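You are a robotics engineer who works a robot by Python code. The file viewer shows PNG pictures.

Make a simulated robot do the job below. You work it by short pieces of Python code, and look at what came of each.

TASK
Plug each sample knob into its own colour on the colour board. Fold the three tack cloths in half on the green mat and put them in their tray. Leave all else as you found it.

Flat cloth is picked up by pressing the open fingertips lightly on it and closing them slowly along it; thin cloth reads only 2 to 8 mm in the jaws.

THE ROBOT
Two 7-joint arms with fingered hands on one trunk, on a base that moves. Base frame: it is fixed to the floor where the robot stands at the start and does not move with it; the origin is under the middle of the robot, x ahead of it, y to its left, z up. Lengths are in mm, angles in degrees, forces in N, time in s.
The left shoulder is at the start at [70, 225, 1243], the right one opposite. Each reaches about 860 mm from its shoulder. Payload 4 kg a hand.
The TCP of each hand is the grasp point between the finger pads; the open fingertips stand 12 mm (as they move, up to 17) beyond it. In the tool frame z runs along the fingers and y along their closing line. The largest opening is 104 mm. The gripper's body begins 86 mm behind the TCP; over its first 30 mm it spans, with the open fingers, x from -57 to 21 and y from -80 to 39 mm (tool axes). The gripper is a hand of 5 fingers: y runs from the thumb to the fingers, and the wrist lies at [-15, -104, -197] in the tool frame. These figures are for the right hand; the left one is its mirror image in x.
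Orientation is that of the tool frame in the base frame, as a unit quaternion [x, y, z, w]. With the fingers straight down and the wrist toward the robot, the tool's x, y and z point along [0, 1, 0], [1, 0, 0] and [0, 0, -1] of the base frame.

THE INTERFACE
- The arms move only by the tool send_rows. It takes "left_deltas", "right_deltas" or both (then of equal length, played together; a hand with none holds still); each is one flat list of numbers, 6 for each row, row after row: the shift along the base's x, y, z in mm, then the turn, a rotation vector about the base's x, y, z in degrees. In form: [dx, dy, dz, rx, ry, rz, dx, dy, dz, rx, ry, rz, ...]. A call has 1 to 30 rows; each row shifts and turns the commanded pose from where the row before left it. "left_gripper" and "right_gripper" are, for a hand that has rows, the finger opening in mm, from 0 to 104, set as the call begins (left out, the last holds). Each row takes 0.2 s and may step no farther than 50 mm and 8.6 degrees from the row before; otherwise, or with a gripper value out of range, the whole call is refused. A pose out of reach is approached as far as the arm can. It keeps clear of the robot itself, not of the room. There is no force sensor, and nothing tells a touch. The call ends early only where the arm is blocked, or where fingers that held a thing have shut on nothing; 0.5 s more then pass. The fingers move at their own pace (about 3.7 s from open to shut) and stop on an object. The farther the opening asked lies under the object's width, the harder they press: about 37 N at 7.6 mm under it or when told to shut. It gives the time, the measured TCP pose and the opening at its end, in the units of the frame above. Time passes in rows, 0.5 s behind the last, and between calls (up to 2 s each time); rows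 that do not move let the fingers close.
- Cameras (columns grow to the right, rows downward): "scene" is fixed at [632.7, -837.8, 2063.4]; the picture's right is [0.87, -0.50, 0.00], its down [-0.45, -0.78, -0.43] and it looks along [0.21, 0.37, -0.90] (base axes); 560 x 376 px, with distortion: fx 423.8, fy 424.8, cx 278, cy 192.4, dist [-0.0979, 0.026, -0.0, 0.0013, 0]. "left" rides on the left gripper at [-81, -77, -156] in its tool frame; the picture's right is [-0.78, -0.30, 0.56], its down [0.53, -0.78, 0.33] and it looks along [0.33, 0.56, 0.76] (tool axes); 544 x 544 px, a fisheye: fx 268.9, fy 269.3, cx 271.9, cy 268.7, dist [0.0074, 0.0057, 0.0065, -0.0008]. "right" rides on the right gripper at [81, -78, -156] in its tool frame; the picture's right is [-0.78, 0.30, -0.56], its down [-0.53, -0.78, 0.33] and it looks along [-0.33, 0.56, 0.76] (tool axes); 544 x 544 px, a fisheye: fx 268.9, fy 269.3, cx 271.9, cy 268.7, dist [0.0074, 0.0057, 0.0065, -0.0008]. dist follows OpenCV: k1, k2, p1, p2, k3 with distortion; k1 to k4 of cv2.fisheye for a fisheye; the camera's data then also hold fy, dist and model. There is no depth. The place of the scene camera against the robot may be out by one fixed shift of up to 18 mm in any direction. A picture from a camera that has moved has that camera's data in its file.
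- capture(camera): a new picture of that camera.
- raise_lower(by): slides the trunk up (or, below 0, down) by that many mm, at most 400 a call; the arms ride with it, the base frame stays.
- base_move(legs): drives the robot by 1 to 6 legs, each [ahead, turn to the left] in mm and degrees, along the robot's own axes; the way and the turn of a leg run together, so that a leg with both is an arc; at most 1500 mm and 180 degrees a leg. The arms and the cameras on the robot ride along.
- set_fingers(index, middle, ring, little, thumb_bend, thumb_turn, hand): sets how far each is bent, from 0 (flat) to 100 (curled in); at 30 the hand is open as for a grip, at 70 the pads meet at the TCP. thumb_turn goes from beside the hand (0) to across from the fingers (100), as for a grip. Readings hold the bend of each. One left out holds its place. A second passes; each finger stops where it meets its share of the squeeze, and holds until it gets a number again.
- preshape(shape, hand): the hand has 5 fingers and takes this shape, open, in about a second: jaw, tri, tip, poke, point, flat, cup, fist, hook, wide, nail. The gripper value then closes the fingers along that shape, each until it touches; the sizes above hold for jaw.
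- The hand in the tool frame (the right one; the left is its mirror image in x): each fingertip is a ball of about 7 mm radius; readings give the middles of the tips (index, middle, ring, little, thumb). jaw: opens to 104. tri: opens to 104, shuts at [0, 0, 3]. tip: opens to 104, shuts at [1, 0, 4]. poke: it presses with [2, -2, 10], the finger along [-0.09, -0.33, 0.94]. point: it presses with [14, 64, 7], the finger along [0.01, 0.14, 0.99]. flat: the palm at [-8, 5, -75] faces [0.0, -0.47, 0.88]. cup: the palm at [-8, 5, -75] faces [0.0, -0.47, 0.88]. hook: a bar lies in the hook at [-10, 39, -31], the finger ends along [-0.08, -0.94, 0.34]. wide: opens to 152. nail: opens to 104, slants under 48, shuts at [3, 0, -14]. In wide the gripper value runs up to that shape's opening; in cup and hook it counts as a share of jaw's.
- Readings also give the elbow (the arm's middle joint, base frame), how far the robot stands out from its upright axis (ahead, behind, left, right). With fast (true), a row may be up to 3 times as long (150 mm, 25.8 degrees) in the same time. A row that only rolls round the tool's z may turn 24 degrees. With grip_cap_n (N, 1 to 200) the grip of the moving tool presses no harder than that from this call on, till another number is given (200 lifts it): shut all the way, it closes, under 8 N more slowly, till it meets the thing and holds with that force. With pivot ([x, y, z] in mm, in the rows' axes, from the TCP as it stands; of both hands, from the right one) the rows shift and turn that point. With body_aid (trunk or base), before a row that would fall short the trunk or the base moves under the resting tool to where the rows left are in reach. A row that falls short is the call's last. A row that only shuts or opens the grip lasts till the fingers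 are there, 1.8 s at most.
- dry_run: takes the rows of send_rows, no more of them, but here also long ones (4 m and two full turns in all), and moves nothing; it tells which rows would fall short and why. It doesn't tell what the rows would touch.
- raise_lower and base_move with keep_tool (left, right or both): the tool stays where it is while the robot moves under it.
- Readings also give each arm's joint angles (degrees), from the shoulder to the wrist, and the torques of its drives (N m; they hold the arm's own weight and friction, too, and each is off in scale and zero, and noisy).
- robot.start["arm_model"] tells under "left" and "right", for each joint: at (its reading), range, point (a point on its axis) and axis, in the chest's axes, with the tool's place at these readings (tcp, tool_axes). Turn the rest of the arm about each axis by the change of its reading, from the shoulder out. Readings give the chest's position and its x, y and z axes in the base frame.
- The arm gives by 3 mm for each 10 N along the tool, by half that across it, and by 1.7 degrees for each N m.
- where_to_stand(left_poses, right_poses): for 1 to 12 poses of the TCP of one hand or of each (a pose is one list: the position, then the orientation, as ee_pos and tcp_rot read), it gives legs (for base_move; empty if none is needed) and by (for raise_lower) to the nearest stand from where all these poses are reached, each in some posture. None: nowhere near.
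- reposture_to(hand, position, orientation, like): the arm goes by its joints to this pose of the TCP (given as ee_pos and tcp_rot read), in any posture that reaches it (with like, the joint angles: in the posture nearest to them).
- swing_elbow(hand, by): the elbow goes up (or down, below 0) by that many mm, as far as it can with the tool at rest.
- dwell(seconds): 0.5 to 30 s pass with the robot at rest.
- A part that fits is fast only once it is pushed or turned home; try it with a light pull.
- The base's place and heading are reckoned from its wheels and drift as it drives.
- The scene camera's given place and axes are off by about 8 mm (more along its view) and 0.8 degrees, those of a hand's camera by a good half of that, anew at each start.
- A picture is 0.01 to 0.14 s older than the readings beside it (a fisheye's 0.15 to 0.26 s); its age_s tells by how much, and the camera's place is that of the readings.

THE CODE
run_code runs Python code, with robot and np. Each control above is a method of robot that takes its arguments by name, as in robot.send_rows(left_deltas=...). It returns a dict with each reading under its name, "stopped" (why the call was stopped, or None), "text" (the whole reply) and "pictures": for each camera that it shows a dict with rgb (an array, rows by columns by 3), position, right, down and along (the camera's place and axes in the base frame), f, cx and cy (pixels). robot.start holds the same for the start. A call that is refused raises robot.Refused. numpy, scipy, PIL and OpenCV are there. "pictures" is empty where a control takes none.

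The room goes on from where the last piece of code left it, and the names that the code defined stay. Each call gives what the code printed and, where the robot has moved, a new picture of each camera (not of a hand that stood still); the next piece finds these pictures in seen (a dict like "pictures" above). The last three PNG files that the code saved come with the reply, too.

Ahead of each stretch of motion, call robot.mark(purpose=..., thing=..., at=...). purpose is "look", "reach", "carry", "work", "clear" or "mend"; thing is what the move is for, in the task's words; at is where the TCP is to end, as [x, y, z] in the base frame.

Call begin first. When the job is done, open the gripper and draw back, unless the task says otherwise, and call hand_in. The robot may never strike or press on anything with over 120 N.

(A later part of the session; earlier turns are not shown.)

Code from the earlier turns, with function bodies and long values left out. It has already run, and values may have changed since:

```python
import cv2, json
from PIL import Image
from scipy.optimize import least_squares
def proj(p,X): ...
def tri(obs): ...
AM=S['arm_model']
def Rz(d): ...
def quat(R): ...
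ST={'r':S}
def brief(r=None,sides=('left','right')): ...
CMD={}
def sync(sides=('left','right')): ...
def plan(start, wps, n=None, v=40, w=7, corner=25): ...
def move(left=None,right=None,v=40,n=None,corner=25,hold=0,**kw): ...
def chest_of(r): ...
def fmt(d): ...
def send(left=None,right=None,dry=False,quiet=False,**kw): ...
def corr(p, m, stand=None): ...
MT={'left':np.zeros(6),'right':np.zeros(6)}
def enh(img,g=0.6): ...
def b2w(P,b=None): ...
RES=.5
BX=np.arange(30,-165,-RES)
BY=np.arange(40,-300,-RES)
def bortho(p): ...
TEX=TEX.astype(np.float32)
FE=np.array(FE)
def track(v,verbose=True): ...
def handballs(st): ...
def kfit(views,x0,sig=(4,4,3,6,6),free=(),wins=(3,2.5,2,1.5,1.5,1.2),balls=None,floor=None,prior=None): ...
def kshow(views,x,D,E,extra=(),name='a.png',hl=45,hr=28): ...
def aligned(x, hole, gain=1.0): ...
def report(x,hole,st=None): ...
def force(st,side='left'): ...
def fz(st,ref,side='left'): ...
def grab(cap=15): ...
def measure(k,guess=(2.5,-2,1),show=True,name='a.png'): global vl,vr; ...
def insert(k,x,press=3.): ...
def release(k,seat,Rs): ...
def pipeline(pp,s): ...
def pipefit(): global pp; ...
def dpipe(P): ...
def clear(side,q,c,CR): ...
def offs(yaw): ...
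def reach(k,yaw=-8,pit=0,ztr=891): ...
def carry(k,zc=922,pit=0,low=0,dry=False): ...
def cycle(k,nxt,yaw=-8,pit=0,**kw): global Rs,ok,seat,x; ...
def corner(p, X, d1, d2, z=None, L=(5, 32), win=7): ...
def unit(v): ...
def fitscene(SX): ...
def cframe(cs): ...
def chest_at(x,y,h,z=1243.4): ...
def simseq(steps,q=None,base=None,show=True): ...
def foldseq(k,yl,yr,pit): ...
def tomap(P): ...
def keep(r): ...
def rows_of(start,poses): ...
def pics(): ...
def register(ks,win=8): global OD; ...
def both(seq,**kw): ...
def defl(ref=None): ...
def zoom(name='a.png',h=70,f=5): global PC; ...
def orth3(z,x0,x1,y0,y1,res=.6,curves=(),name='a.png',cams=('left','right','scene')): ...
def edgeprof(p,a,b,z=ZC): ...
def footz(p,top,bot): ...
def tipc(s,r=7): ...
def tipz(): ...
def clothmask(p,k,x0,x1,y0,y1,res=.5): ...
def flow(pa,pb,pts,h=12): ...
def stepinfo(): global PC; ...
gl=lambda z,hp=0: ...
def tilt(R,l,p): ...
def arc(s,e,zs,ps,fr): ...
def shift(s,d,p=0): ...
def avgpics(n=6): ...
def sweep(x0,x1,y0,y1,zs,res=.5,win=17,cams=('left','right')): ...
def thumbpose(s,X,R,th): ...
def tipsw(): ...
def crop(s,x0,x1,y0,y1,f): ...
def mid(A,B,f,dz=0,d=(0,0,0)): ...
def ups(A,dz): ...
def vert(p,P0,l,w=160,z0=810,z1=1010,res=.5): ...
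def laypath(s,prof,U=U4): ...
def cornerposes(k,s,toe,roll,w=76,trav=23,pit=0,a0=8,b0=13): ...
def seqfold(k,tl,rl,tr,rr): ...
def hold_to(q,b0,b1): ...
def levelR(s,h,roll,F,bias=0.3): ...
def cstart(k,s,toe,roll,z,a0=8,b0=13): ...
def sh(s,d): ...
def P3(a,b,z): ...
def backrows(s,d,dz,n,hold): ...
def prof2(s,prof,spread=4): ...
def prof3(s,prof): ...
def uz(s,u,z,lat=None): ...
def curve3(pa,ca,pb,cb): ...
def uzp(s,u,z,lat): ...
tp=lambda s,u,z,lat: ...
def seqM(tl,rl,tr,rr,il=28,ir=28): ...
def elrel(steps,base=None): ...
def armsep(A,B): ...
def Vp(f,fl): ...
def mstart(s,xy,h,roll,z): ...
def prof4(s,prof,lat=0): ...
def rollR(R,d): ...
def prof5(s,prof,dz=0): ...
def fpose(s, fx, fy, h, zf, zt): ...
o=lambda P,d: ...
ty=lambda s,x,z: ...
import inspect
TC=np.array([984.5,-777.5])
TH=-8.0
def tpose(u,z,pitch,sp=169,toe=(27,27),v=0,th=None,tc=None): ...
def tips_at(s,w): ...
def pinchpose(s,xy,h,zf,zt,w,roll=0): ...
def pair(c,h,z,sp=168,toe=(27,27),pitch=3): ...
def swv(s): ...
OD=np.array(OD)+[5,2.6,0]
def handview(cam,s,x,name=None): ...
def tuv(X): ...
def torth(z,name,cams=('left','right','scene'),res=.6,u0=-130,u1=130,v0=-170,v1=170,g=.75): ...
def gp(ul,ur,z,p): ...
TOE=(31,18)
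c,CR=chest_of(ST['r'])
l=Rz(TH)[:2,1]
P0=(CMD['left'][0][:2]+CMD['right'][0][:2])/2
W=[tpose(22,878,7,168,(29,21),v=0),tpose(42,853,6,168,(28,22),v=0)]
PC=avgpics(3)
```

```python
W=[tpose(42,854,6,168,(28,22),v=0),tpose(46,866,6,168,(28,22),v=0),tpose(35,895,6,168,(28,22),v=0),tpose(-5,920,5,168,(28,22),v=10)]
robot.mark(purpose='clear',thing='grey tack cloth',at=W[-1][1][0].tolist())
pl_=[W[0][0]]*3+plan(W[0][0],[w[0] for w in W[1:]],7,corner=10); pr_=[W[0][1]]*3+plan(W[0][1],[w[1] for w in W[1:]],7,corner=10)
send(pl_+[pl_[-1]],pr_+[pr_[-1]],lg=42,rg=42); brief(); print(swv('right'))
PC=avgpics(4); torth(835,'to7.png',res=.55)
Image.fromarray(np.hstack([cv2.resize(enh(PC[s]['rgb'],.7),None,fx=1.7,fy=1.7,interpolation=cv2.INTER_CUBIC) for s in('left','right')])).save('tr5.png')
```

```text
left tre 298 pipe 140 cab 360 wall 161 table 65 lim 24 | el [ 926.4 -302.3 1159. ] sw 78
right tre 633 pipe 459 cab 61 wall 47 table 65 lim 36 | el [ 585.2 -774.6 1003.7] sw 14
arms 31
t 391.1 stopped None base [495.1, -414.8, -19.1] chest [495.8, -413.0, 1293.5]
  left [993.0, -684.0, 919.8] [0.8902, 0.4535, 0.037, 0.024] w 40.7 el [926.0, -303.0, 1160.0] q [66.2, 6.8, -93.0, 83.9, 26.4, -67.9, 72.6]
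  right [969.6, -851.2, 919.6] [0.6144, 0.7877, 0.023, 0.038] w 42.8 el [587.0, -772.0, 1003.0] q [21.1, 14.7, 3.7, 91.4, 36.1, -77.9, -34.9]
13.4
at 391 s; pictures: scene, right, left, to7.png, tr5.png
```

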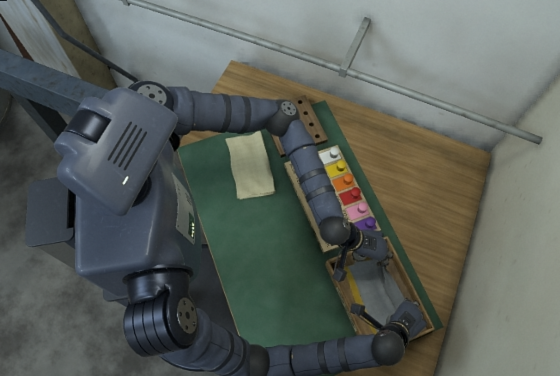

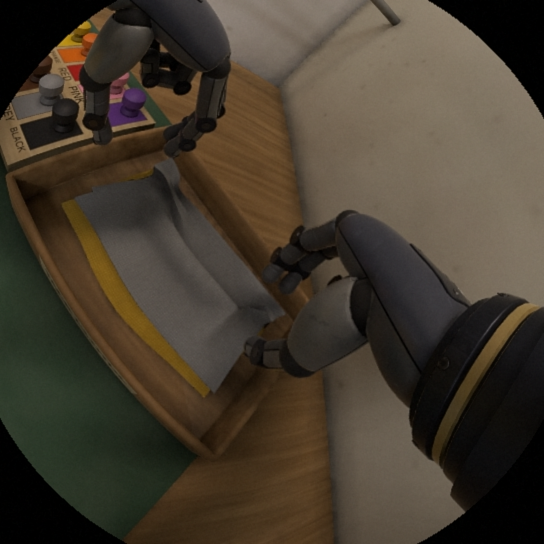

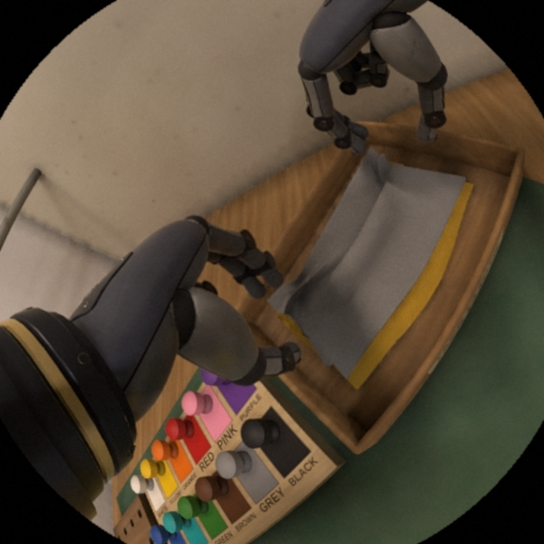

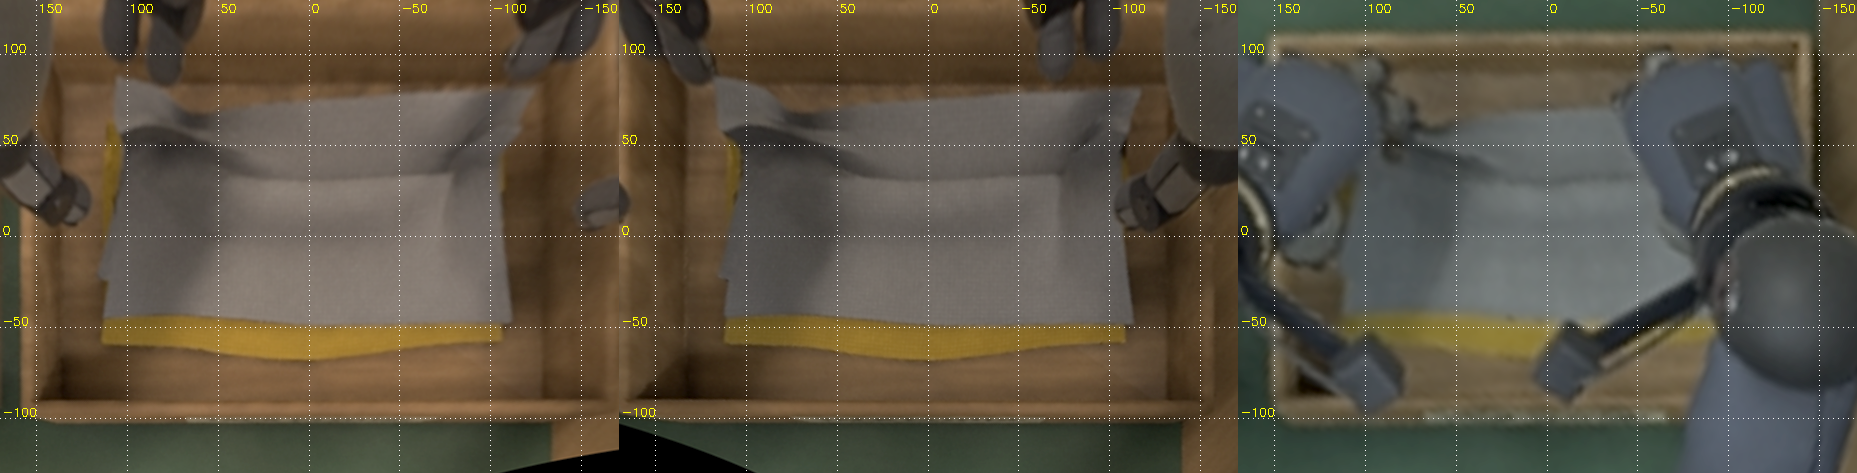

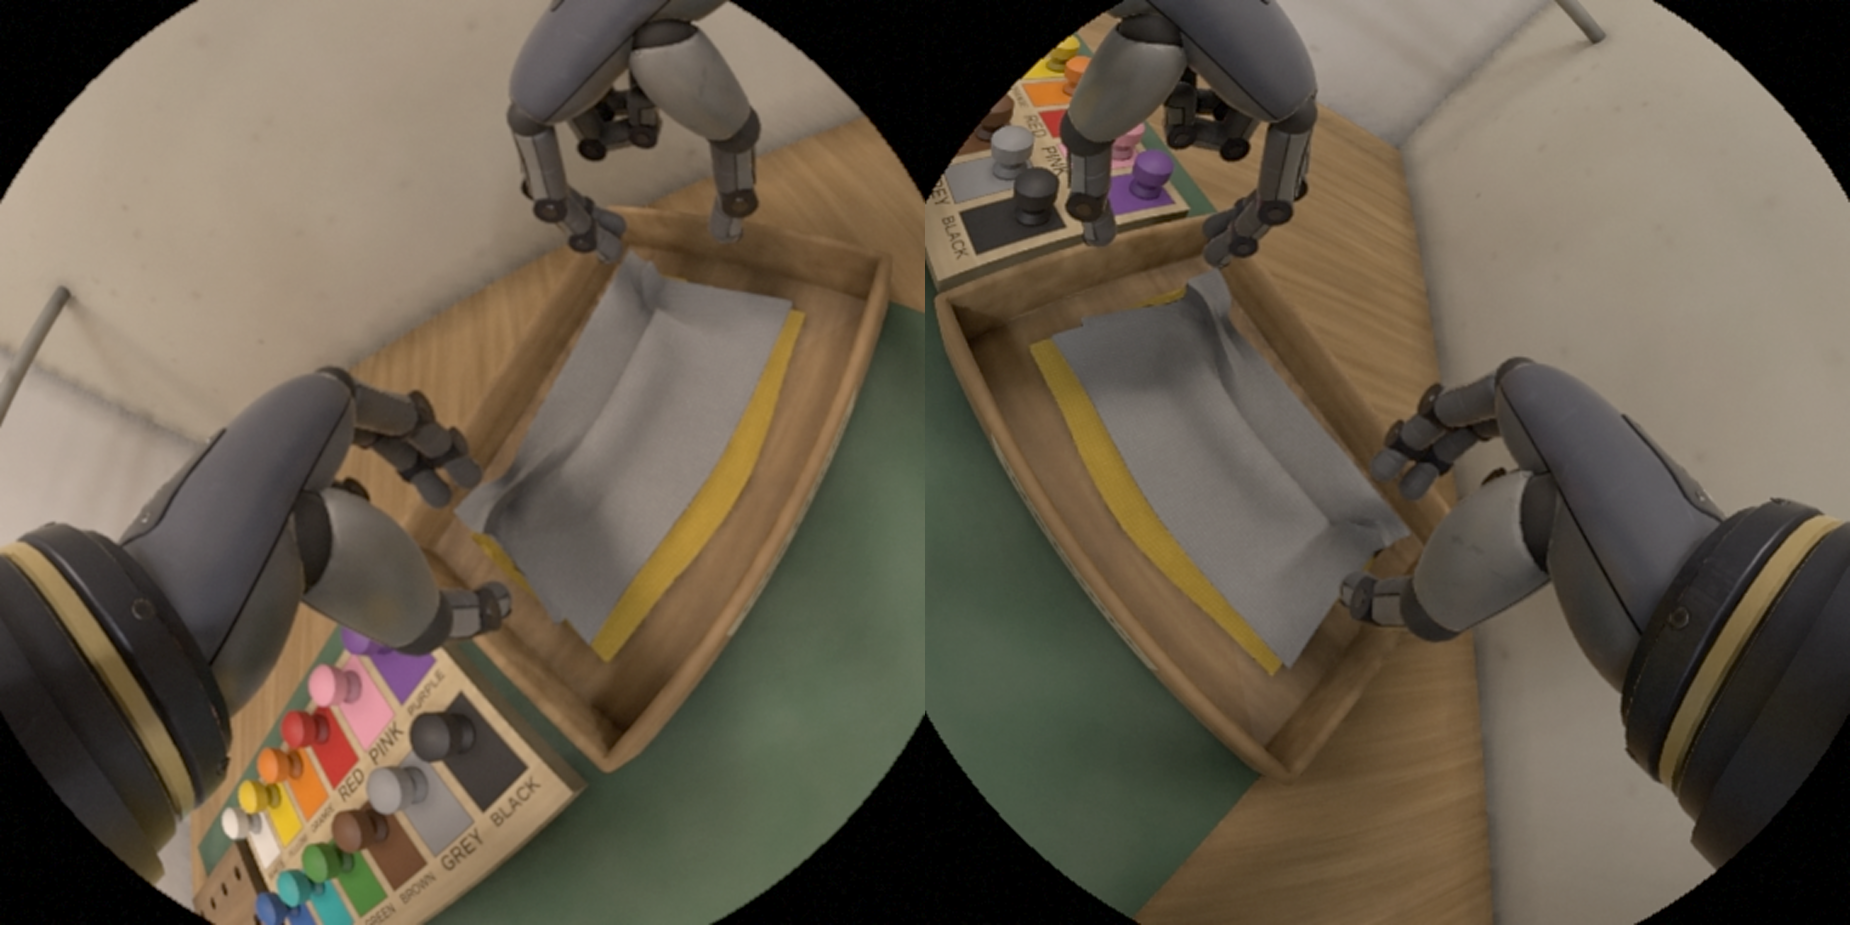

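```python
PC=avgpics(10)
def sweep(zs,u0=-80,u1=95,v0=-135,v1=135,res=1.0,sig=5):
    u=np.arange(u1,u0,-res); v=np.arange(v1,v0,-res); Uu,Vv=np.meshgrid(u,v,indexing='ij'); S=[]
    G={s:PC[s]['f32'].mean(2).astype(np.float32) for s in('left','right')}
    for z in zs:
        W=np.c_[TC+np.c_[Uu.ravel(),Vv.ravel()]@Rz(TH)[:2,:2].T,np.full(Uu.size,z)]; I=[]
        for s in G:
            uv=proj(PC[s],W).astype(np.float32).reshape(*Uu.shape,2); a=np.log(cv2.remap(G[s],uv[...,0],uv[...,1],cv2.INTER_CUBIC).clip(3)); a=cv2.GaussianBlur(a,(0,0),.8); I.append(a-cv2.GaussianBlur(a,(0,0),6))
        g=lambda x:cv2.GaussianBlur(x,(0,0),sig)
        S.append(g(I[0]*I[1])/np.sqrt(g(I[0]**2)*g(I[1]**2)+1e-9))
    S=np.array(S); return u,v,np.array(zs)[S.argmax(0)],S.max(0)
u,v,Hh,Sc=sweep(np.arange(824,868,1.))
np.set_printoptions(linewidth=220)
print('   ',v[15:-10:12].astype(int))
for i in range(10,len(u)-15,10): print(int(u[i]),np.where(Sc[i,15:-10:12]>.7,Hh[i,15:-10:12]-826,-9).astype(int))
ims=[]
for cam,c in(('left',(640,290)),('right',(1205-925,310)),('left',(500,520)),('right',(1360-925,540))):
    x,y=int(c[0]/1.7),int(c[1]/1.7); ims.append(cv2.resize(enh(PC[cam]['rgb'][y-45:y+45,x-55:x+55],.6),None,fx=7,fy=7,interpolation=cv2.INTER_CUBIC))
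Image.fromarray(np.vstack([np.hstack(ims[:2]),np.hstack(ims[2:])])).save('gz1.png')
```

```text
[ 120  108   96   84   72   60   48   36   24   12    0  -12  -24  -36  -48  -60  -72  -84  -96 -108 -120]
85 [-9 -9 -9 16  4  8  1 13 28 28 40 27 21 18 19  8 -1  0  2 12 13]
75 [14 -9  3 24 22 19 22 22 23 31 27  1 29 29 28  7  5 10 10 21 -9]
65 [-9 -9 22 29 29 19 40 28 33 12 13 12 11 40 37 14 15 16 29 25 -9]
55 [ 6 -9 29 33 24 20 14 41 22 20 21 21 20 22 23 24 24 13 34 -9 -9]
45 [10 -9 33 30 21 21 19 19 -1 -2 35 35 33 37 38 -2 10 14 -9 -9 -9]
35 [-9 -9 -9 38 22 23 17 11  6  9  9 10 10 12 10  4 -9 14  6 -2 -9]
25 [-9  7 -9 -9 20 30 19 12  7 11 18 19 20 17 14 16 -9 -9 11 -9 -9]
15 [-9  8  8 -9 28 17 21 19 17 23 31 22 28 27 19 19 19 15 16 -9 -9]
5 [-9  4  8 -9 11  9  7 30 26 32 40  8 16 11 17 13 13 14  5 -9 -9]
-5 [ 3  5  8 -9 -2  4  5  5 41 41 23 24 27 22 20 10 13 14  7  7  6]
-15 [ 4  6  8  4  2  5  6  6  6 41 41 40 40 32 -9 12 15 13  7  7  6]
-25 [ 6  7  7  7  4  6  5  6  6  6 41 41 -9 -9 -9 18 -9 -9  7  7  7]
-35 [ 7  7  9  6 -2 -2  3  5  6  6  6  5  5  5  3  6  5 -2  7  6  6]
-45 [ 5  5 -2 -2 -2 -2  3  5  6  6  6  5  0  8  5  2 -2 -2  4  4  5]
-55 [ 3  4 -1 12 -2 -2 -1  4  4  4  4  2  1  1  2  0 -2 -2 -2  3  2]
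at 391 s; pictures: gz1.png
```

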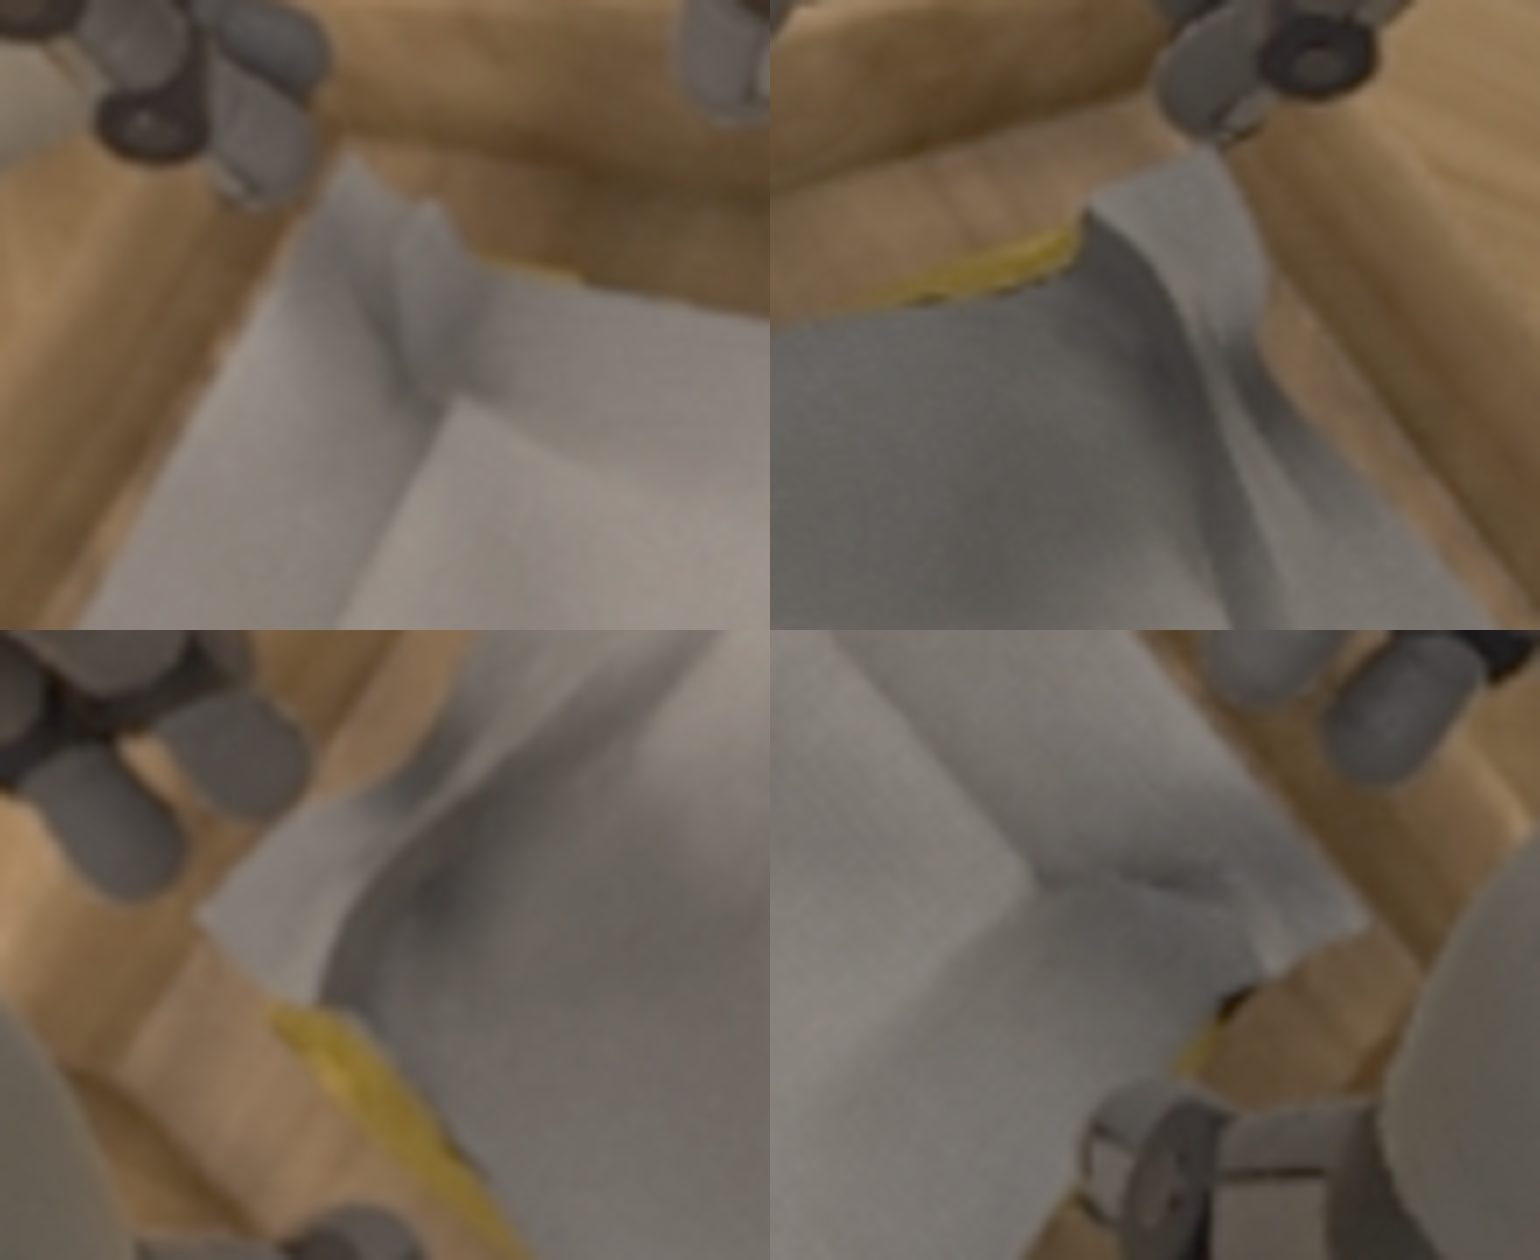

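```python
org={}
for i,(cam,c) in enumerate((('left',(640,290)),('right',(1205-925,310)),('left',(500,520)),('right',(1360-925,540)))):
    org[i]=(cam,np.array([int(c[0]/1.7)-55,int(c[1]/1.7)-45]),np.array([770*(i%2),630*(i//2)]))
def ob(i,px): cam,o,t=org[i]; return (PC[cam],o+(np.array(px)-t+.5)/7-.5)
for nm,a,b in(('L tip',ob(2,(195,913)),ob(1,(1212,149))),('L corner',ob(2,(312,1010)),ob(1,(1088,208))),('R tip',ob(0,(348,152)),ob(3,(1370,920))),('R corner',ob(0,(432,199)),ob(3,(1272,978))),('R kink',ob(0,(453,400)),ob(3,(1036,880)))):
    X,e=tri([a,b]); print(nm,tuv(X),e)
k=1.7
for nm,a,b in(('top L',(594,643),(1052,338)),('bot L',(558,624),(1083,320)),('top R',(792,302),(1291,667)),('yel L',(607,661),(1030,346)),('yel R',(805,313),(1276,676))):
    X,e=tri([(PC['left'],np.array(a)/k),(PC['right'],(np.array(b)-[925,0])/k)]); print(nm,tuv(X),e)
ims=[]
for cam,c in(('left',(730,300)),('right',(1130-925,320)),('left',(540,590)),('right',(1330-925,610))):
    x,y=int(c[0]/1.7),int(c[1]/1.7); a=PC[cam]['f32'][y-45:y+45,x-60:x+60]; a=np.clip((a/a.max())**.8*255,0,255).astype(np.uint8); ims.append(cv2.resize(a,None,fx=7,fy=7,interpolation=cv2.INTER_CUBIC))
Image.fromarray(np.vstack([np.hstack(ims[:2]),np.hstack(ims[2:])])).save('gz2.png')
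```

```text
L tip [[ 64.8 100.6 860. ]] [array([0.1, 0.1]), array([ 0.1, -0.1])]
L corner [[ 43.5 101.8 852. ]] [array([-0.4, -0.3]), array([-0.4,  0.3])]
R tip [[  66.2 -110.3  852.1]] [array([0.1, 0. ]), array([ 0.1, -0. ])]
R corner [[  46.8 -105.   849.6]] [array([0.7, 0.4]), array([ 0.7, -0.6])]
R kink [[ 25.1 -69.4 848.5]] [array([0.5, 0.3]), array([ 0.4, -0.4])]
top L [[-44.5 111.6 832.3]] [array([-1.2, -0.9]), array([-1.2,  0.7])]
bot L [[-19.2 117.8 827.5]] [array([-0.7, -0.6]), array([-0.7,  0.5])]
top R [[ -44.6 -116.1  827.6]] [array([-0.4, -0.2]), array([-0.4,  0.3])]
yel L [[-56.3 115.4 828.4]] [array([-0.4, -0.3]), array([-0.4,  0.2])]
yel R [[ -53.3 -114.7  822.5]] [array([-0.5, -0.3]), array([-0.5,  0.4])]
at 391 s; pictures: gz2.png
```

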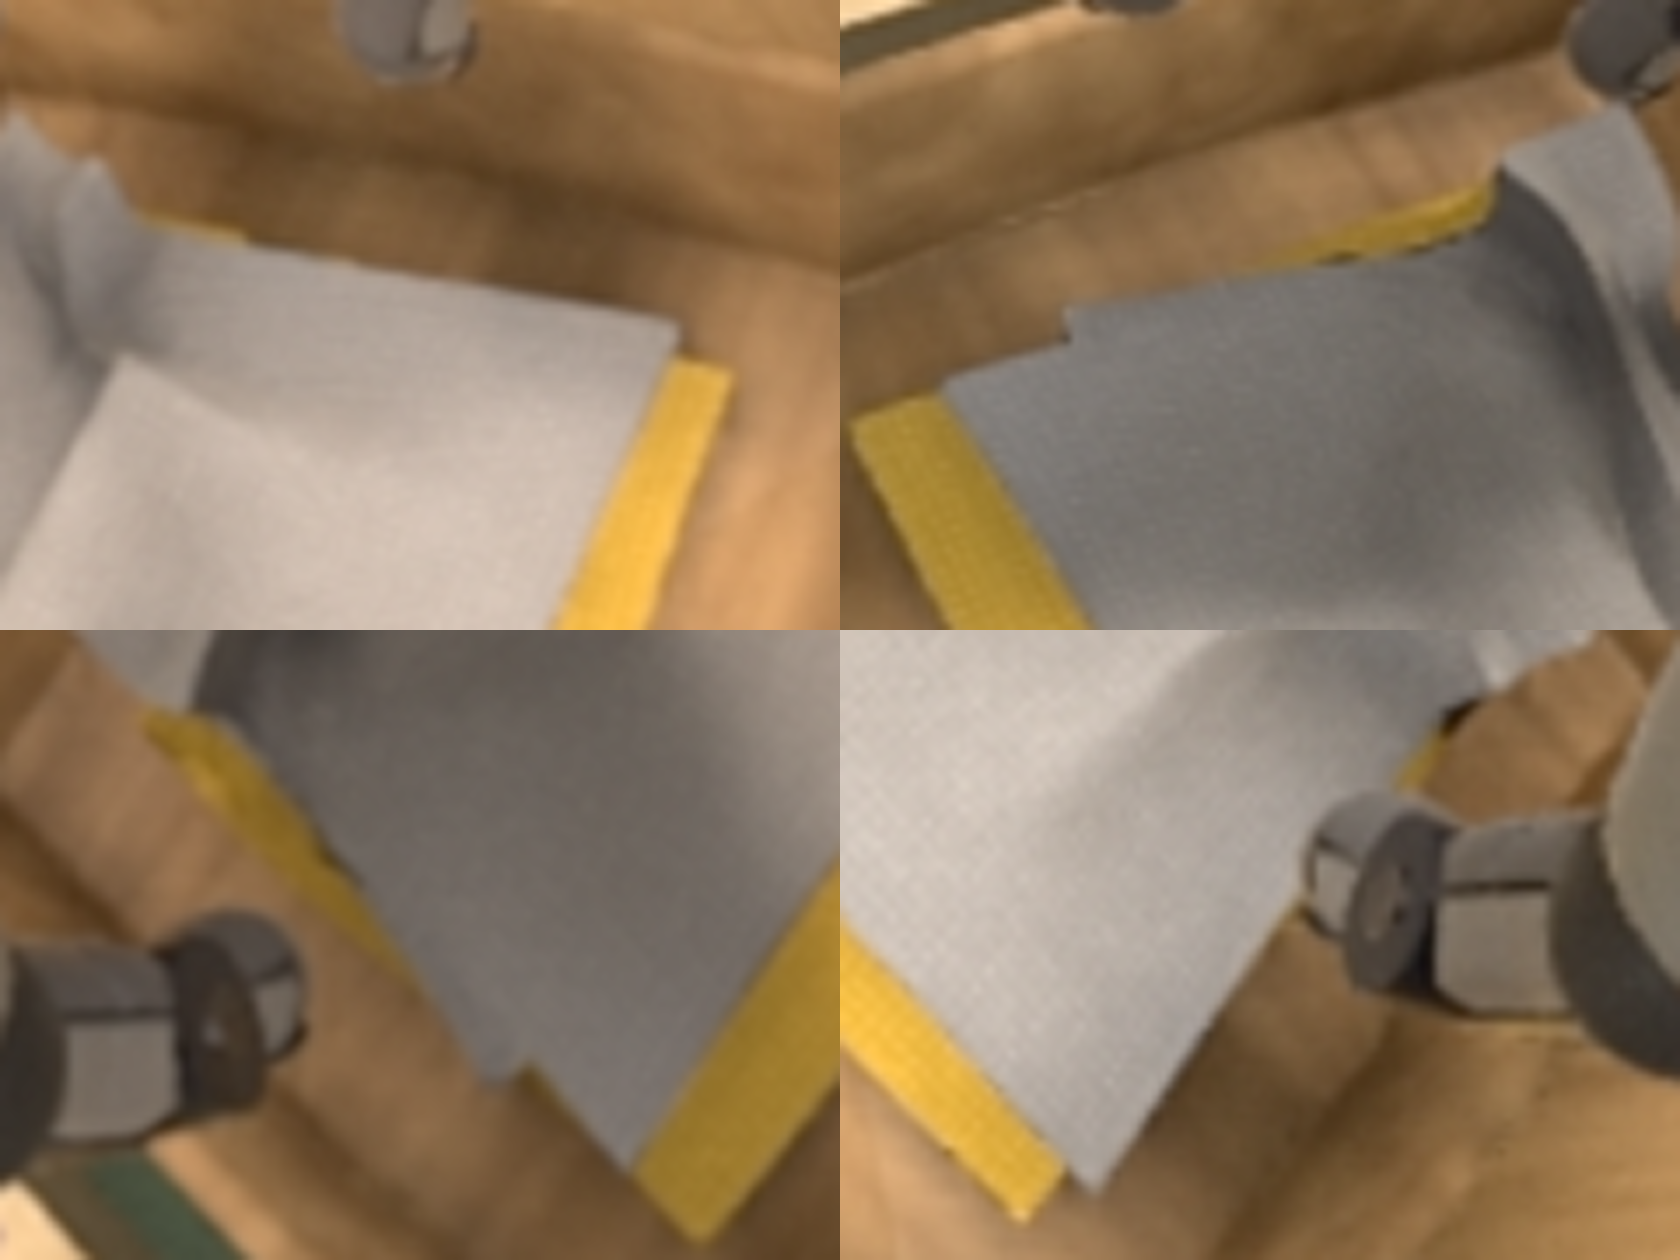

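```python
PC=avgpics(16)
def tortho_f(s,z,u0,u1,v0,v1,res):
    u=np.arange(u1,u0,-res); v=np.arange(v1,v0,-res); Uu,Vv=np.meshgrid(u,v,indexing='ij')
    W=np.c_[TC+np.c_[Uu.ravel(),Vv.ravel()]@Rz(TH)[:2,:2].T,np.full(Uu.size,z)]
    uv=proj(PC[s],W).astype(np.float32).reshape(*Uu.shape,2); return cv2.remap(PC[s]['f32'],uv[...,0],uv[...,1],cv2.INTER_CUBIC)
rows=[]
for s in('left','right'):
    a=tortho_f(s,832,-75,95,-140,140,.2); g=a.mean(2); g=cv2.GaussianBlur(g,(0,0),2); lo=cv2.GaussianBlur(g,(0,0),60)
    m=np.clip(128+(g/lo-1)*700,0,255).astype(np.uint8); m=np.dstack([m]*3)
    for uu in range(-50,95,25): r=int((95-uu)/.2); m[r,:14]=(255,0,0); m[r,-14:]=(255,0,0); cv2.putText(m,str(uu),(16,r+4),0,.5,(255,255,0),1)
    rows.append(m)
Image.fromarray(np.vstack(rows)).save('gz3.png')
```

```text
at 391 s; pictures: gz3.png
```

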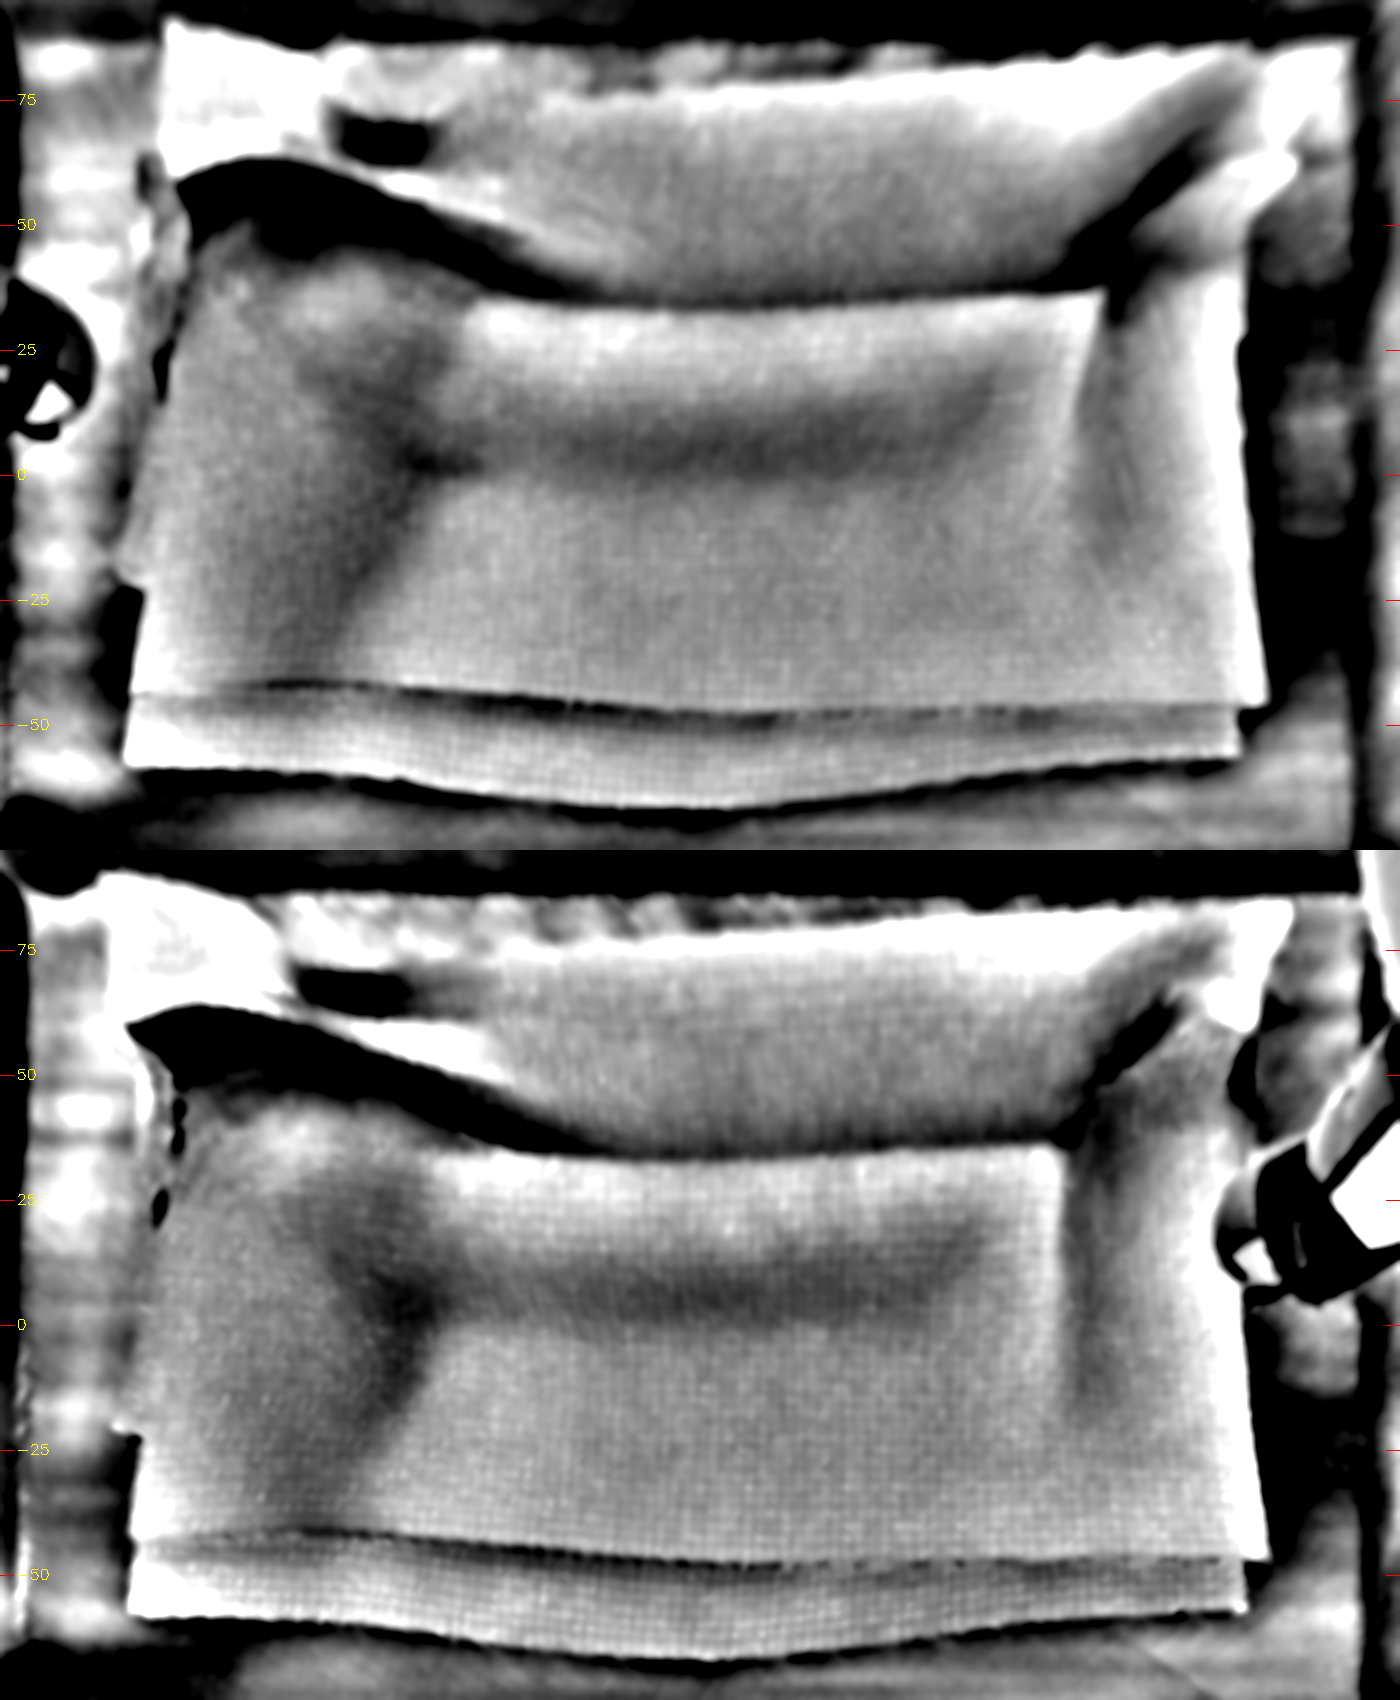

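```python
src=inspect.getsource(simseq).replace("for k in('tre','cab')}","for k in('tre','cab','pipe')}").replace("""lim j{m.argmin()+1}""","""pipe {min(x['pipe'] for x in cl):.0f} lim j{m.argmin()+1}""")
exec(src)
print(np.array(AM['right']['range']).round().tolist(),np.array(AM['left']['range']).round().tolist())
for hd in(0,8,16):
    print('---',hd)
    st=[('base',(495,-413,hd,1293)),('c_pre',*pair((908,-225),-16,890,166,(25,25))),('c_pin',*pair((908,-225),-16,833,166,(25,25))),('c_up',*pair((880,-262),-8,990,166,(25,25))),('c_up2',*pair((925,-413+430*np.sin(np.radians(hd-4))),hd+2,990,166,(27,23))),('base',(495,-413,-19,1293)),('pre',*tpose(-125,975,8,166,(33,17)))]
    simseq(st)
PC=avgpics(3); orth3(828,740,1020,-380,-50,.6,name='cr_o1.png',cams=('scene',))
```

```text
[[-66.0, 170.0], [-23.0, 147.0], [-147.0, 147.0], [2.0, 144.0], [-164.0, 164.0], [-115.0, 115.0], [-172.0, 172.0]] [[-66.0, 170.0], [-23.0, 147.0], [-147.0, 147.0], [2.0, 144.0], [-164.0, 164.0], [-115.0, 115.0], [-172.0, 172.0]]
--- 0
base (495, -413, 0, 1293) l: tre 240 cab 360 pipe 106 r: tre 605 cab 64 pipe 280 foot 84
c_pre      l: tre 152 pipe 49 lim j4 27 j4 115 j6 -19 sw 112 wr [357, 350, -211] | r: cab 166 pipe 259 lim j2 -2 j4 104 j6 -71 sw -31 wr [280, 80, -211] | arms 26
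c_pin      l: tre 118 pipe 79 lim j4 30 j4 107 j6 -15 sw 114 wr [357, 350, -268] | r: cab 170 pipe 264 lim j2 -2 j4 96 j6 -63 sw -31 wr [280, 80, -268] | arms 29
c_up       l: tre 125 pipe 85 lim j4 7 j4 137 j6 -41 sw 100 wr [307, 304, -111] | r: cab 170 pipe 228 lim j2 -3 j4 124 j6 -89 sw -27 wr [268, 25, -111] | arms 29
c_up2      l: tre 200 pipe 50 lim j4 6 j4 131 j6 -74 sw 86 wr [328, 110, -111] | r: cab 170 pipe 234 lim j2 -1 j4 133 j6 -100 sw -14 wr [334, -171, -111] | arms 29
base (495, -413, -19, 1293) l: tre 207 cab 435 pipe 35 r: tre 462 cab 149 pipe 282 foot 84
pre        l: tre 289 pipe 43 lim j4 15 j4 105 j6 -86 sw 79 wr [325, -80, -134] | r: cab 101 pipe 432 lim j4 11 j4 121 j6 -97 sw -1 wr [364, -358, -136] | arms 29
--- 8
base (495, -413, 8, 1293) l: tre 205 cab 360 pipe 104 r: tre 587 cab 64 pipe 219 foot 84
c_pre      l: tre 150 pipe 70 lim j3 29 j4 110 j6 -19 sw 110 wr [402, 297, -211] | r: cab 192 pipe 223 lim j2 -0 j4 109 j6 -72 sw -32 wr [288, 40, -211] | arms 23
c_pin      l: tre 114 pipe 82 lim j3 29 j4 102 j6 -15 sw 111 wr [402, 297, -268] | r: cab 192 pipe 264 lim j2 -0 j4 102 j6 -64 sw -32 wr [288, 40, -268] | arms 29
c_up       l: tre 119 pipe 91 lim j4 12 j4 132 j6 -42 sw 98 wr [346, 258, -111] | r: cab 192 pipe 228 lim j2 -1 j4 129 j6 -90 sw -28 wr [269, -12, -111] | arms 29
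c_up2      l: tre 188 pipe 72 lim j4 11 j4 131 j6 -73 sw 87 wr [328, 110, -111] | r: cab 192 pipe 229 lim j2 -0 j4 133 j6 -100 sw -14 wr [334, -171, -111] | arms 27
base (495, -413, -19, 1293) l: tre 188 cab 435 pipe 37 r: tre 448 cab 149 pipe 236 foot 84
pre        l: tre 290 pipe 44 lim j4 15 j4 105 j6 -86 sw 80 wr [325, -80, -134] | r: cab 100 pipe 432 lim j4 11 j4 121 j6 -97 sw -1 wr [364, -358, -136] | arms 29
--- 16
base (495, -413, 16, 1293) l: tre 165 cab 360 pipe 105 r: tre 564 cab 64 pipe 174 foot 84
c_pre      l: tre 139 pipe 85 lim j3 28 j4 104 j6 -19 sw 110 wr [440, 238, -211] | r: cab 219 pipe 183 lim j2 1 j4 115 j6 -73 sw -33 wr [291, 0, -211] | arms 19
c_pin      l: tre 111 pipe 86 lim j3 28 j4 96 j6 -14 sw 111 wr [440, 238, -268] | r: cab 219 pipe 264 lim j2 1 j4 107 j6 -64 sw -33 wr [291, 0, -268] | arms 29
c_up       l: tre 116 pipe 99 lim j4 18 j4 126 j6 -41 sw 97 wr [379, 208, -111] | r: cab 219 pipe 228 lim j2 0 j4 135 j6 -90 sw -28 wr [265, -49, -111] | arms 29
c_up2      l: tre 180 pipe 102 lim j4 15 j4 129 j6 -72 sw 87 wr [336, 108, -111] | r: cab 219 pipe 192 lim j2 1 j4 132 j6 -100 sw -13 wr [342, -174, -111] | arms 25
base (495, -413, -19, 1293) l: tre 180 cab 435 pipe 38 r: tre 425 cab 149 pipe 192 foot 84
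pre        l: tre 291 pipe 46 lim j4 17 j4 105 j6 -86 sw 80 wr [325, -80, -134] | r: cab 100 pipe 430 lim j2 12 j4 121 j6 -97 sw -1 wr [364, -358, -136] | arms 29
at 391 s; pictures: cr_o1.png
```

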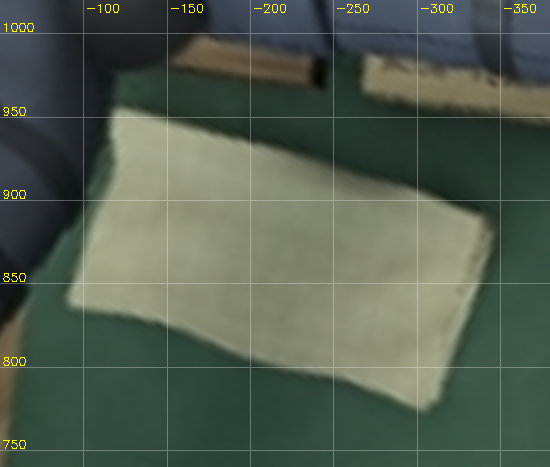

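```python
def arc(b,d,t):
    h=np.radians(b[2]+t/2); ch=d*np.sinc(t/360); return (b[0]+ch*np.cos(h),b[1]+ch*np.sin(h),b[2]+t,b[3])
b0=(495.5,-413,-19,1293)
for d,t in((0,40),(-70,32),(-110,30)):
    b=arc(b0,d,t); print('---',np.round(b))
    ctr=np.array(b[:2])+Rz(b[2])[:2,:2]@[440,-50]
    st=[('base',b),('half',*pair((950,-380),0,925,166,(27,23))),('swing','right',20),('c_pre',*pair((908,-225),-16,890,166,(25,25))),('c_pin',*pair((908,-225),-16,833,166,(25,25))),('c_up',*pair((885,-245),-12,975,166,(25,25))),('c_up2',*pair(ctr,b[2]+2,990,166,(27,23))),('base',b0),('pre',*tpose(-125,975,8,166,(33,17)))]
    simseq(st)
print(robot.where_to_stand(left_poses=[list(pair((908,-225),-16,833,166,(25,25))[0][0])+list(quat(pair((908,-225),-16,833,166,(25,25))[0][1]))],right_poses=[list(pair((908,-225),-16,833,166,(25,25))[1][0])+list(quat(pair((908,-225),-16,833,166,(25,25))[1][1]))])['text'])
```

```text
--- [ 496. -413.   21. 1293.]
base (np.float64(495.5), np.float64(-413.0), 21, 1293) l: tre 143 cab 360 pipe 104 r: tre 549 cab 64 pipe 150 foot 84
half       l: tre 133 pipe 109 lim j2 32 j4 106 j6 -51 sw 86 wr [398, 37, -176] | r: cab 205 pipe 163 lim j4 9 j4 135 j6 -83 sw -1 wr [293, -225, -176] | arms 24
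swing right [ 594. -610.  966.] -> [ 642. -703.  980.]
c_pre      l: tre 146 pipe 88 lim j3 28 j4 100 j6 -19 sw 110 wr [458, 199, -211] | r: cab 161 pipe 259 lim j4 10 j4 118 j6 -85 sw -12 wr [289, -25, -211] | arms 28
c_pin      l: tre 110 pipe 89 lim j3 28 j4 92 j6 -14 sw 111 wr [458, 199, -268] | r: cab 234 pipe 264 lim j2 16 j4 110 j6 -76 sw -12 wr [289, -25, -268] | arms 29
c_up       l: tre 115 pipe 101 lim j4 28 j4 116 j6 -33 sw 101 wr [418, 189, -126] | r: cab 234 pipe 227 lim j4 11 j4 133 j6 -99 sw -11 wr [265, -47, -126] | arms 29
c_up2      l: tre 178 pipe 113 lim j4 17 j4 127 j6 -73 sw 87 wr [338, 90, -111] | r: cab 238 pipe 174 lim j4 8 j4 132 j6 -97 sw 8 wr [344, -191, -111] | arms 22
base (495.5, -413, -19, 1293) l: tre 178 cab 420 pipe 43 r: tre 417 cab 102 pipe 174 foot 84
pre        l: tre 294 pipe 53 lim j4 18 j4 105 j6 -85 sw 81 wr [325, -80, -134] | r: cab 25 pipe 442 lim j4 12 j4 121 j6 -86 sw 20 wr [363, -358, -136] | arms 29
--- [ 427. -409.   13. 1293.]
base (np.float64(426.500940488669), np.float64(-409.3839125183927), 13, 1293) l: tre 149 cab 360 pipe 132 r: tre 563 cab 64 pipe 225 foot 68
half       l: tre 137 pipe 133 lim j2 32 j4 98 j6 -48 sw 88 wr [455, 73, -176] | r: cab 187 pipe 229 lim j2 23 j4 118 j6 -83 sw 0 wr [388, -201, -176] | arms 27
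swing right [ 591. -599.  966.] -> [ 625. -682.  980.]
c_pre      l: tre 139 pipe 91 lim j3 35 j4 92 j6 -21 sw 107 wr [493, 242, -211] | r: cab 166 pipe 259 lim j2 16 j4 106 j6 -84 sw -2 wr [356, -4, -211] | arms 28
c_pin      l: tre 103 pipe 94 lim j3 34 j4 85 j6 -15 sw 109 wr [493, 242, -268] | r: cab 189 pipe 264 lim j2 16 j4 98 j6 -74 sw -2 wr [356, -4, -268] | arms 29
c_up       l: tre 111 pipe 105 lim j3 34 j4 109 j6 -33 sw 100 wr [454, 226, -126] | r: cab 189 pipe 227 lim j2 16 j4 120 j6 -98 sw -0 wr [335, -29, -126] | arms 29
c_up2      l: tre 171 pipe 120 lim j4 17 j4 127 j6 -74 sw 86 wr [338, 90, -111] | r: cab 174 pipe 230 lim j4 12 j4 132 j6 -96 sw 14 wr [344, -191, -111] | arms 25
base (495.5, -413, -19, 1293) l: tre 171 cab 420 pipe 44 r: tre 425 cab 73 pipe 258 foot 84
pre        l: tre 293 pipe 51 lim j4 18 j4 105 j6 -86 sw 80 wr [325, -80, -134] | r: cab 1 pipe 442 lim j4 12 j4 121 j6 -82 sw 27 wr [363, -358, -136] | arms 29
--- [ 387. -405.   11. 1293.]
base (np.float64(387.01715181762603), np.float64(-405.41414027605475), 11, 1293) l: tre 143 cab 360 pipe 140 r: tre 563 cab 64 pipe 260 foot 64
half       l: tre 137 pipe 155 lim j2 32 j4 91 j6 -45 sw 88 wr [490, 77, -176] | r: cab 170 pipe 260 lim j2 23 j4 109 j6 -81 sw 1 wr [433, -198, -176] | arms 28
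swing right [ 585. -595.  974.] -> [ 612. -670.  988.]
c_pre      l: tre 130 pipe 92 lim j3 41 j4 85 j6 -25 sw 102 wr [522, 248, -211] | r: cab 167 pipe 259 lim j2 16 j4 99 j6 -81 sw 1 wr [394, -3, -211] | arms 28
c_pin      l: tre 91 pipe 96 lim j3 42 j4 77 j6 -20 sw 103 wr [522, 248, -268] | r: cab 184 pipe 264 lim j2 16 j4 91 j6 -72 sw 1 wr [394, -3, -268] | arms 29
c_up       l: tre 102 pipe 105 lim j3 41 j4 102 j6 -34 sw 99 wr [484, 230, -126] | r: cab 184 pipe 227 lim j2 16 j4 114 j6 -96 sw 3 wr [374, -29, -126] | arms 29
c_up2      l: tre 167 pipe 123 lim j4 17 j4 127 j6 -74 sw 86 wr [338, 90, -111] | r: cab 145 pipe 235 lim j4 12 j4 132 j6 -95 sw 15 wr [344, -191, -111] | arms 25
base (495.5, -413, -19, 1293) l: tre 167 cab 420 pipe 43 r: tre 420 cab 66 pipe 296 foot 84
pre        l: tre 292 pipe 50 lim j4 18 j4 105 j6 -86 sw 79 wr [325, -80, -134] | r: cab -5 pipe 442 lim j4 12 j4 121 j6 -81 sw 28 wr [363, -358, -136] | arms 29
legs: []
by: 0.0
at 391 s; pictures: scene
```

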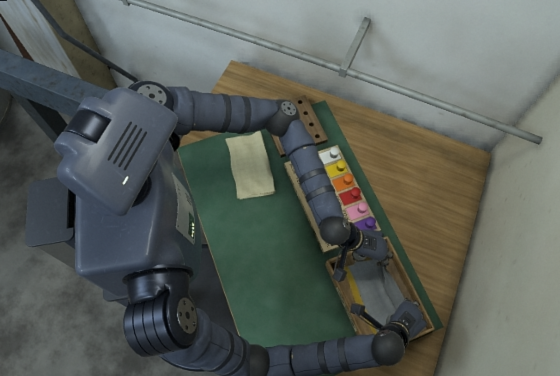

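```python
robot.mark(purpose='reach',thing='cream tack cloth (at its crease)',at=[885,-305,834])
r=keep(robot.base_move(legs=[[-80,31]])); sync(); brief()
PC=avgpics(3)
for s in('left','right'):
    v={'side':s,'cal':PC[s]}; track(v)
```

```text
t 393.4 stopped None base [416.4, -411.4, 12.3] chest [417.1, -406.6, 1293.5]
  left [982.9, -377.7, 919.6] [0.7332, 0.6785, 0.043, 0.014] w 40.7 el [727.0, -88.0, 1159.0] q [66.1, 6.8, -93.0, 83.9, 26.3, -67.9, 72.6]
  right [1050.4, -532.6, 919.6] [0.3775, 0.9249, 0.032, 0.031] w 42.8 el [683.0, -666.0, 1003.0] q [21.0, 14.7, 3.7, 91.3, 36.2, -77.8, -34.9]
track failed left
track failed right
at 393 s; pictures: scene, right, left
```

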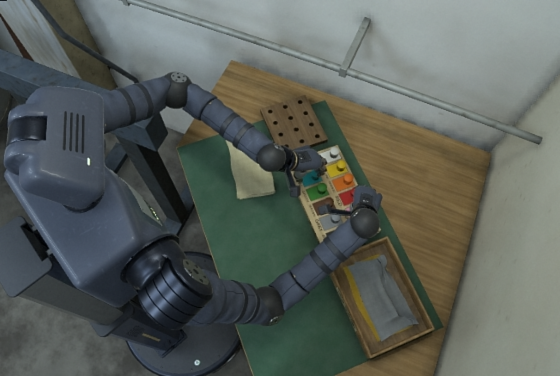

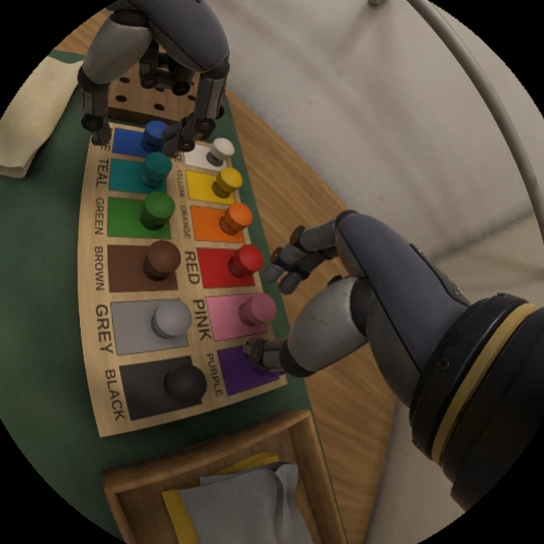

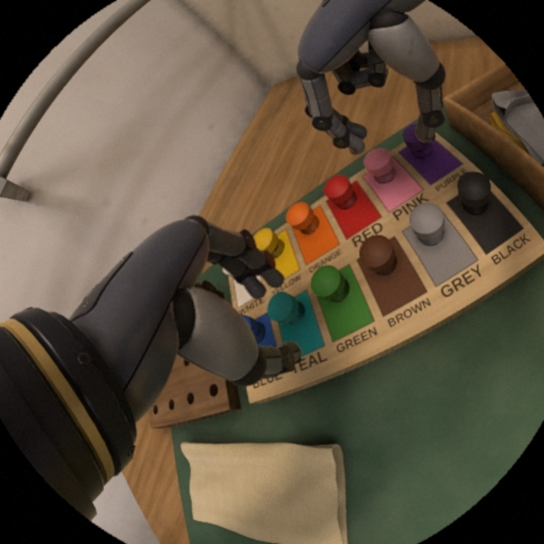

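```python
def regboard(span=30):
    global OD
    raw={s:robot.capture(camera=s)['pictures'][s] for s in('left','right')}
    for it in range(3):
        obs=[]
        for s in raw:
            p=corr(raw[s],MT[s],OD); im,ok=bortho(p); T=TEX if s=='left' else cv2.GaussianBlur(TEX,(0,0),1.8)
            for x,y in FE:
                i=int(round((BX[0]-x)/RES)); j=int(round((BY[0]-y)/RES)); h=26; k=span if it==0 else 6
                i0,j0=max(i-h-k,0),max(j-h-k,0)
                if i-h<0 or j-h<0 or i+h>=len(BX) or j+h>=len(BY) or not ok[i-h:i+h+1,j-h:j+h+1].all(): continue
                C=cv2.matchTemplate(im[i0:i+h+k+1,j0:j+h+k+1],T[i-h:i+h+1,j-h:j+h+1],cv2.TM_CCOEFF_NORMED)
                a,b=np.unravel_index(C.argmax(),C.shape)
                if C.max()<.85: continue
                d=np.array([a+i0-(i-h),b+j0-(j-h)]); X=np.array([BX[i],BY[j]]); obs.append((s,b2w(X)[0],proj(p,b2w(X-d*RES))[0]))
        f=lambda e:np.concatenate([(proj(corr(raw[s],MT[s],e),X)[0]-uv)/.7 for s,X,uv in obs]+[(e-OD)/[20,20,1.]])
        s_=least_squares(f,OD,loss='soft_l1'); OD=s_.x; print(len(obs),OD.round(2),np.median(np.abs(s_.fun[:-3])).round(2))
    keep(ST['raw']); sync()
print(RES); regboard(45); brief()
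PC=avgpics(6); orth3(826,740,1030,-380,-50,.55,name='cr_o2.png')
```

```text
0.5
48 [ 2.4 -0.6 -0.2] 0.62
49 [ 2.4 -0.4 -0.2] 0.55
49 [ 2.4 -0.3 -0.3] 0.6
t 393.4 stopped None base [416.4, -411.4, 12.3] chest [417.6, -411.1, 1293.5]
  left [983.4, -384.2, 919.6] [0.7344, 0.6772, 0.043, 0.0141] w 40.7 el [729.0, -94.0, 1159.0] q [66.1, 6.8, -93.0, 83.9, 26.3, -67.9, 72.6]
  right [1050.4, -539.3, 919.6] [0.3792, 0.9243, 0.0319, 0.0311] w 42.8 el [682.0, -671.0, 1003.0] q [21.0, 14.7, 3.7, 91.3, 36.2, -77.8, -34.9]
at 393 s; pictures: cr_o2.png
```

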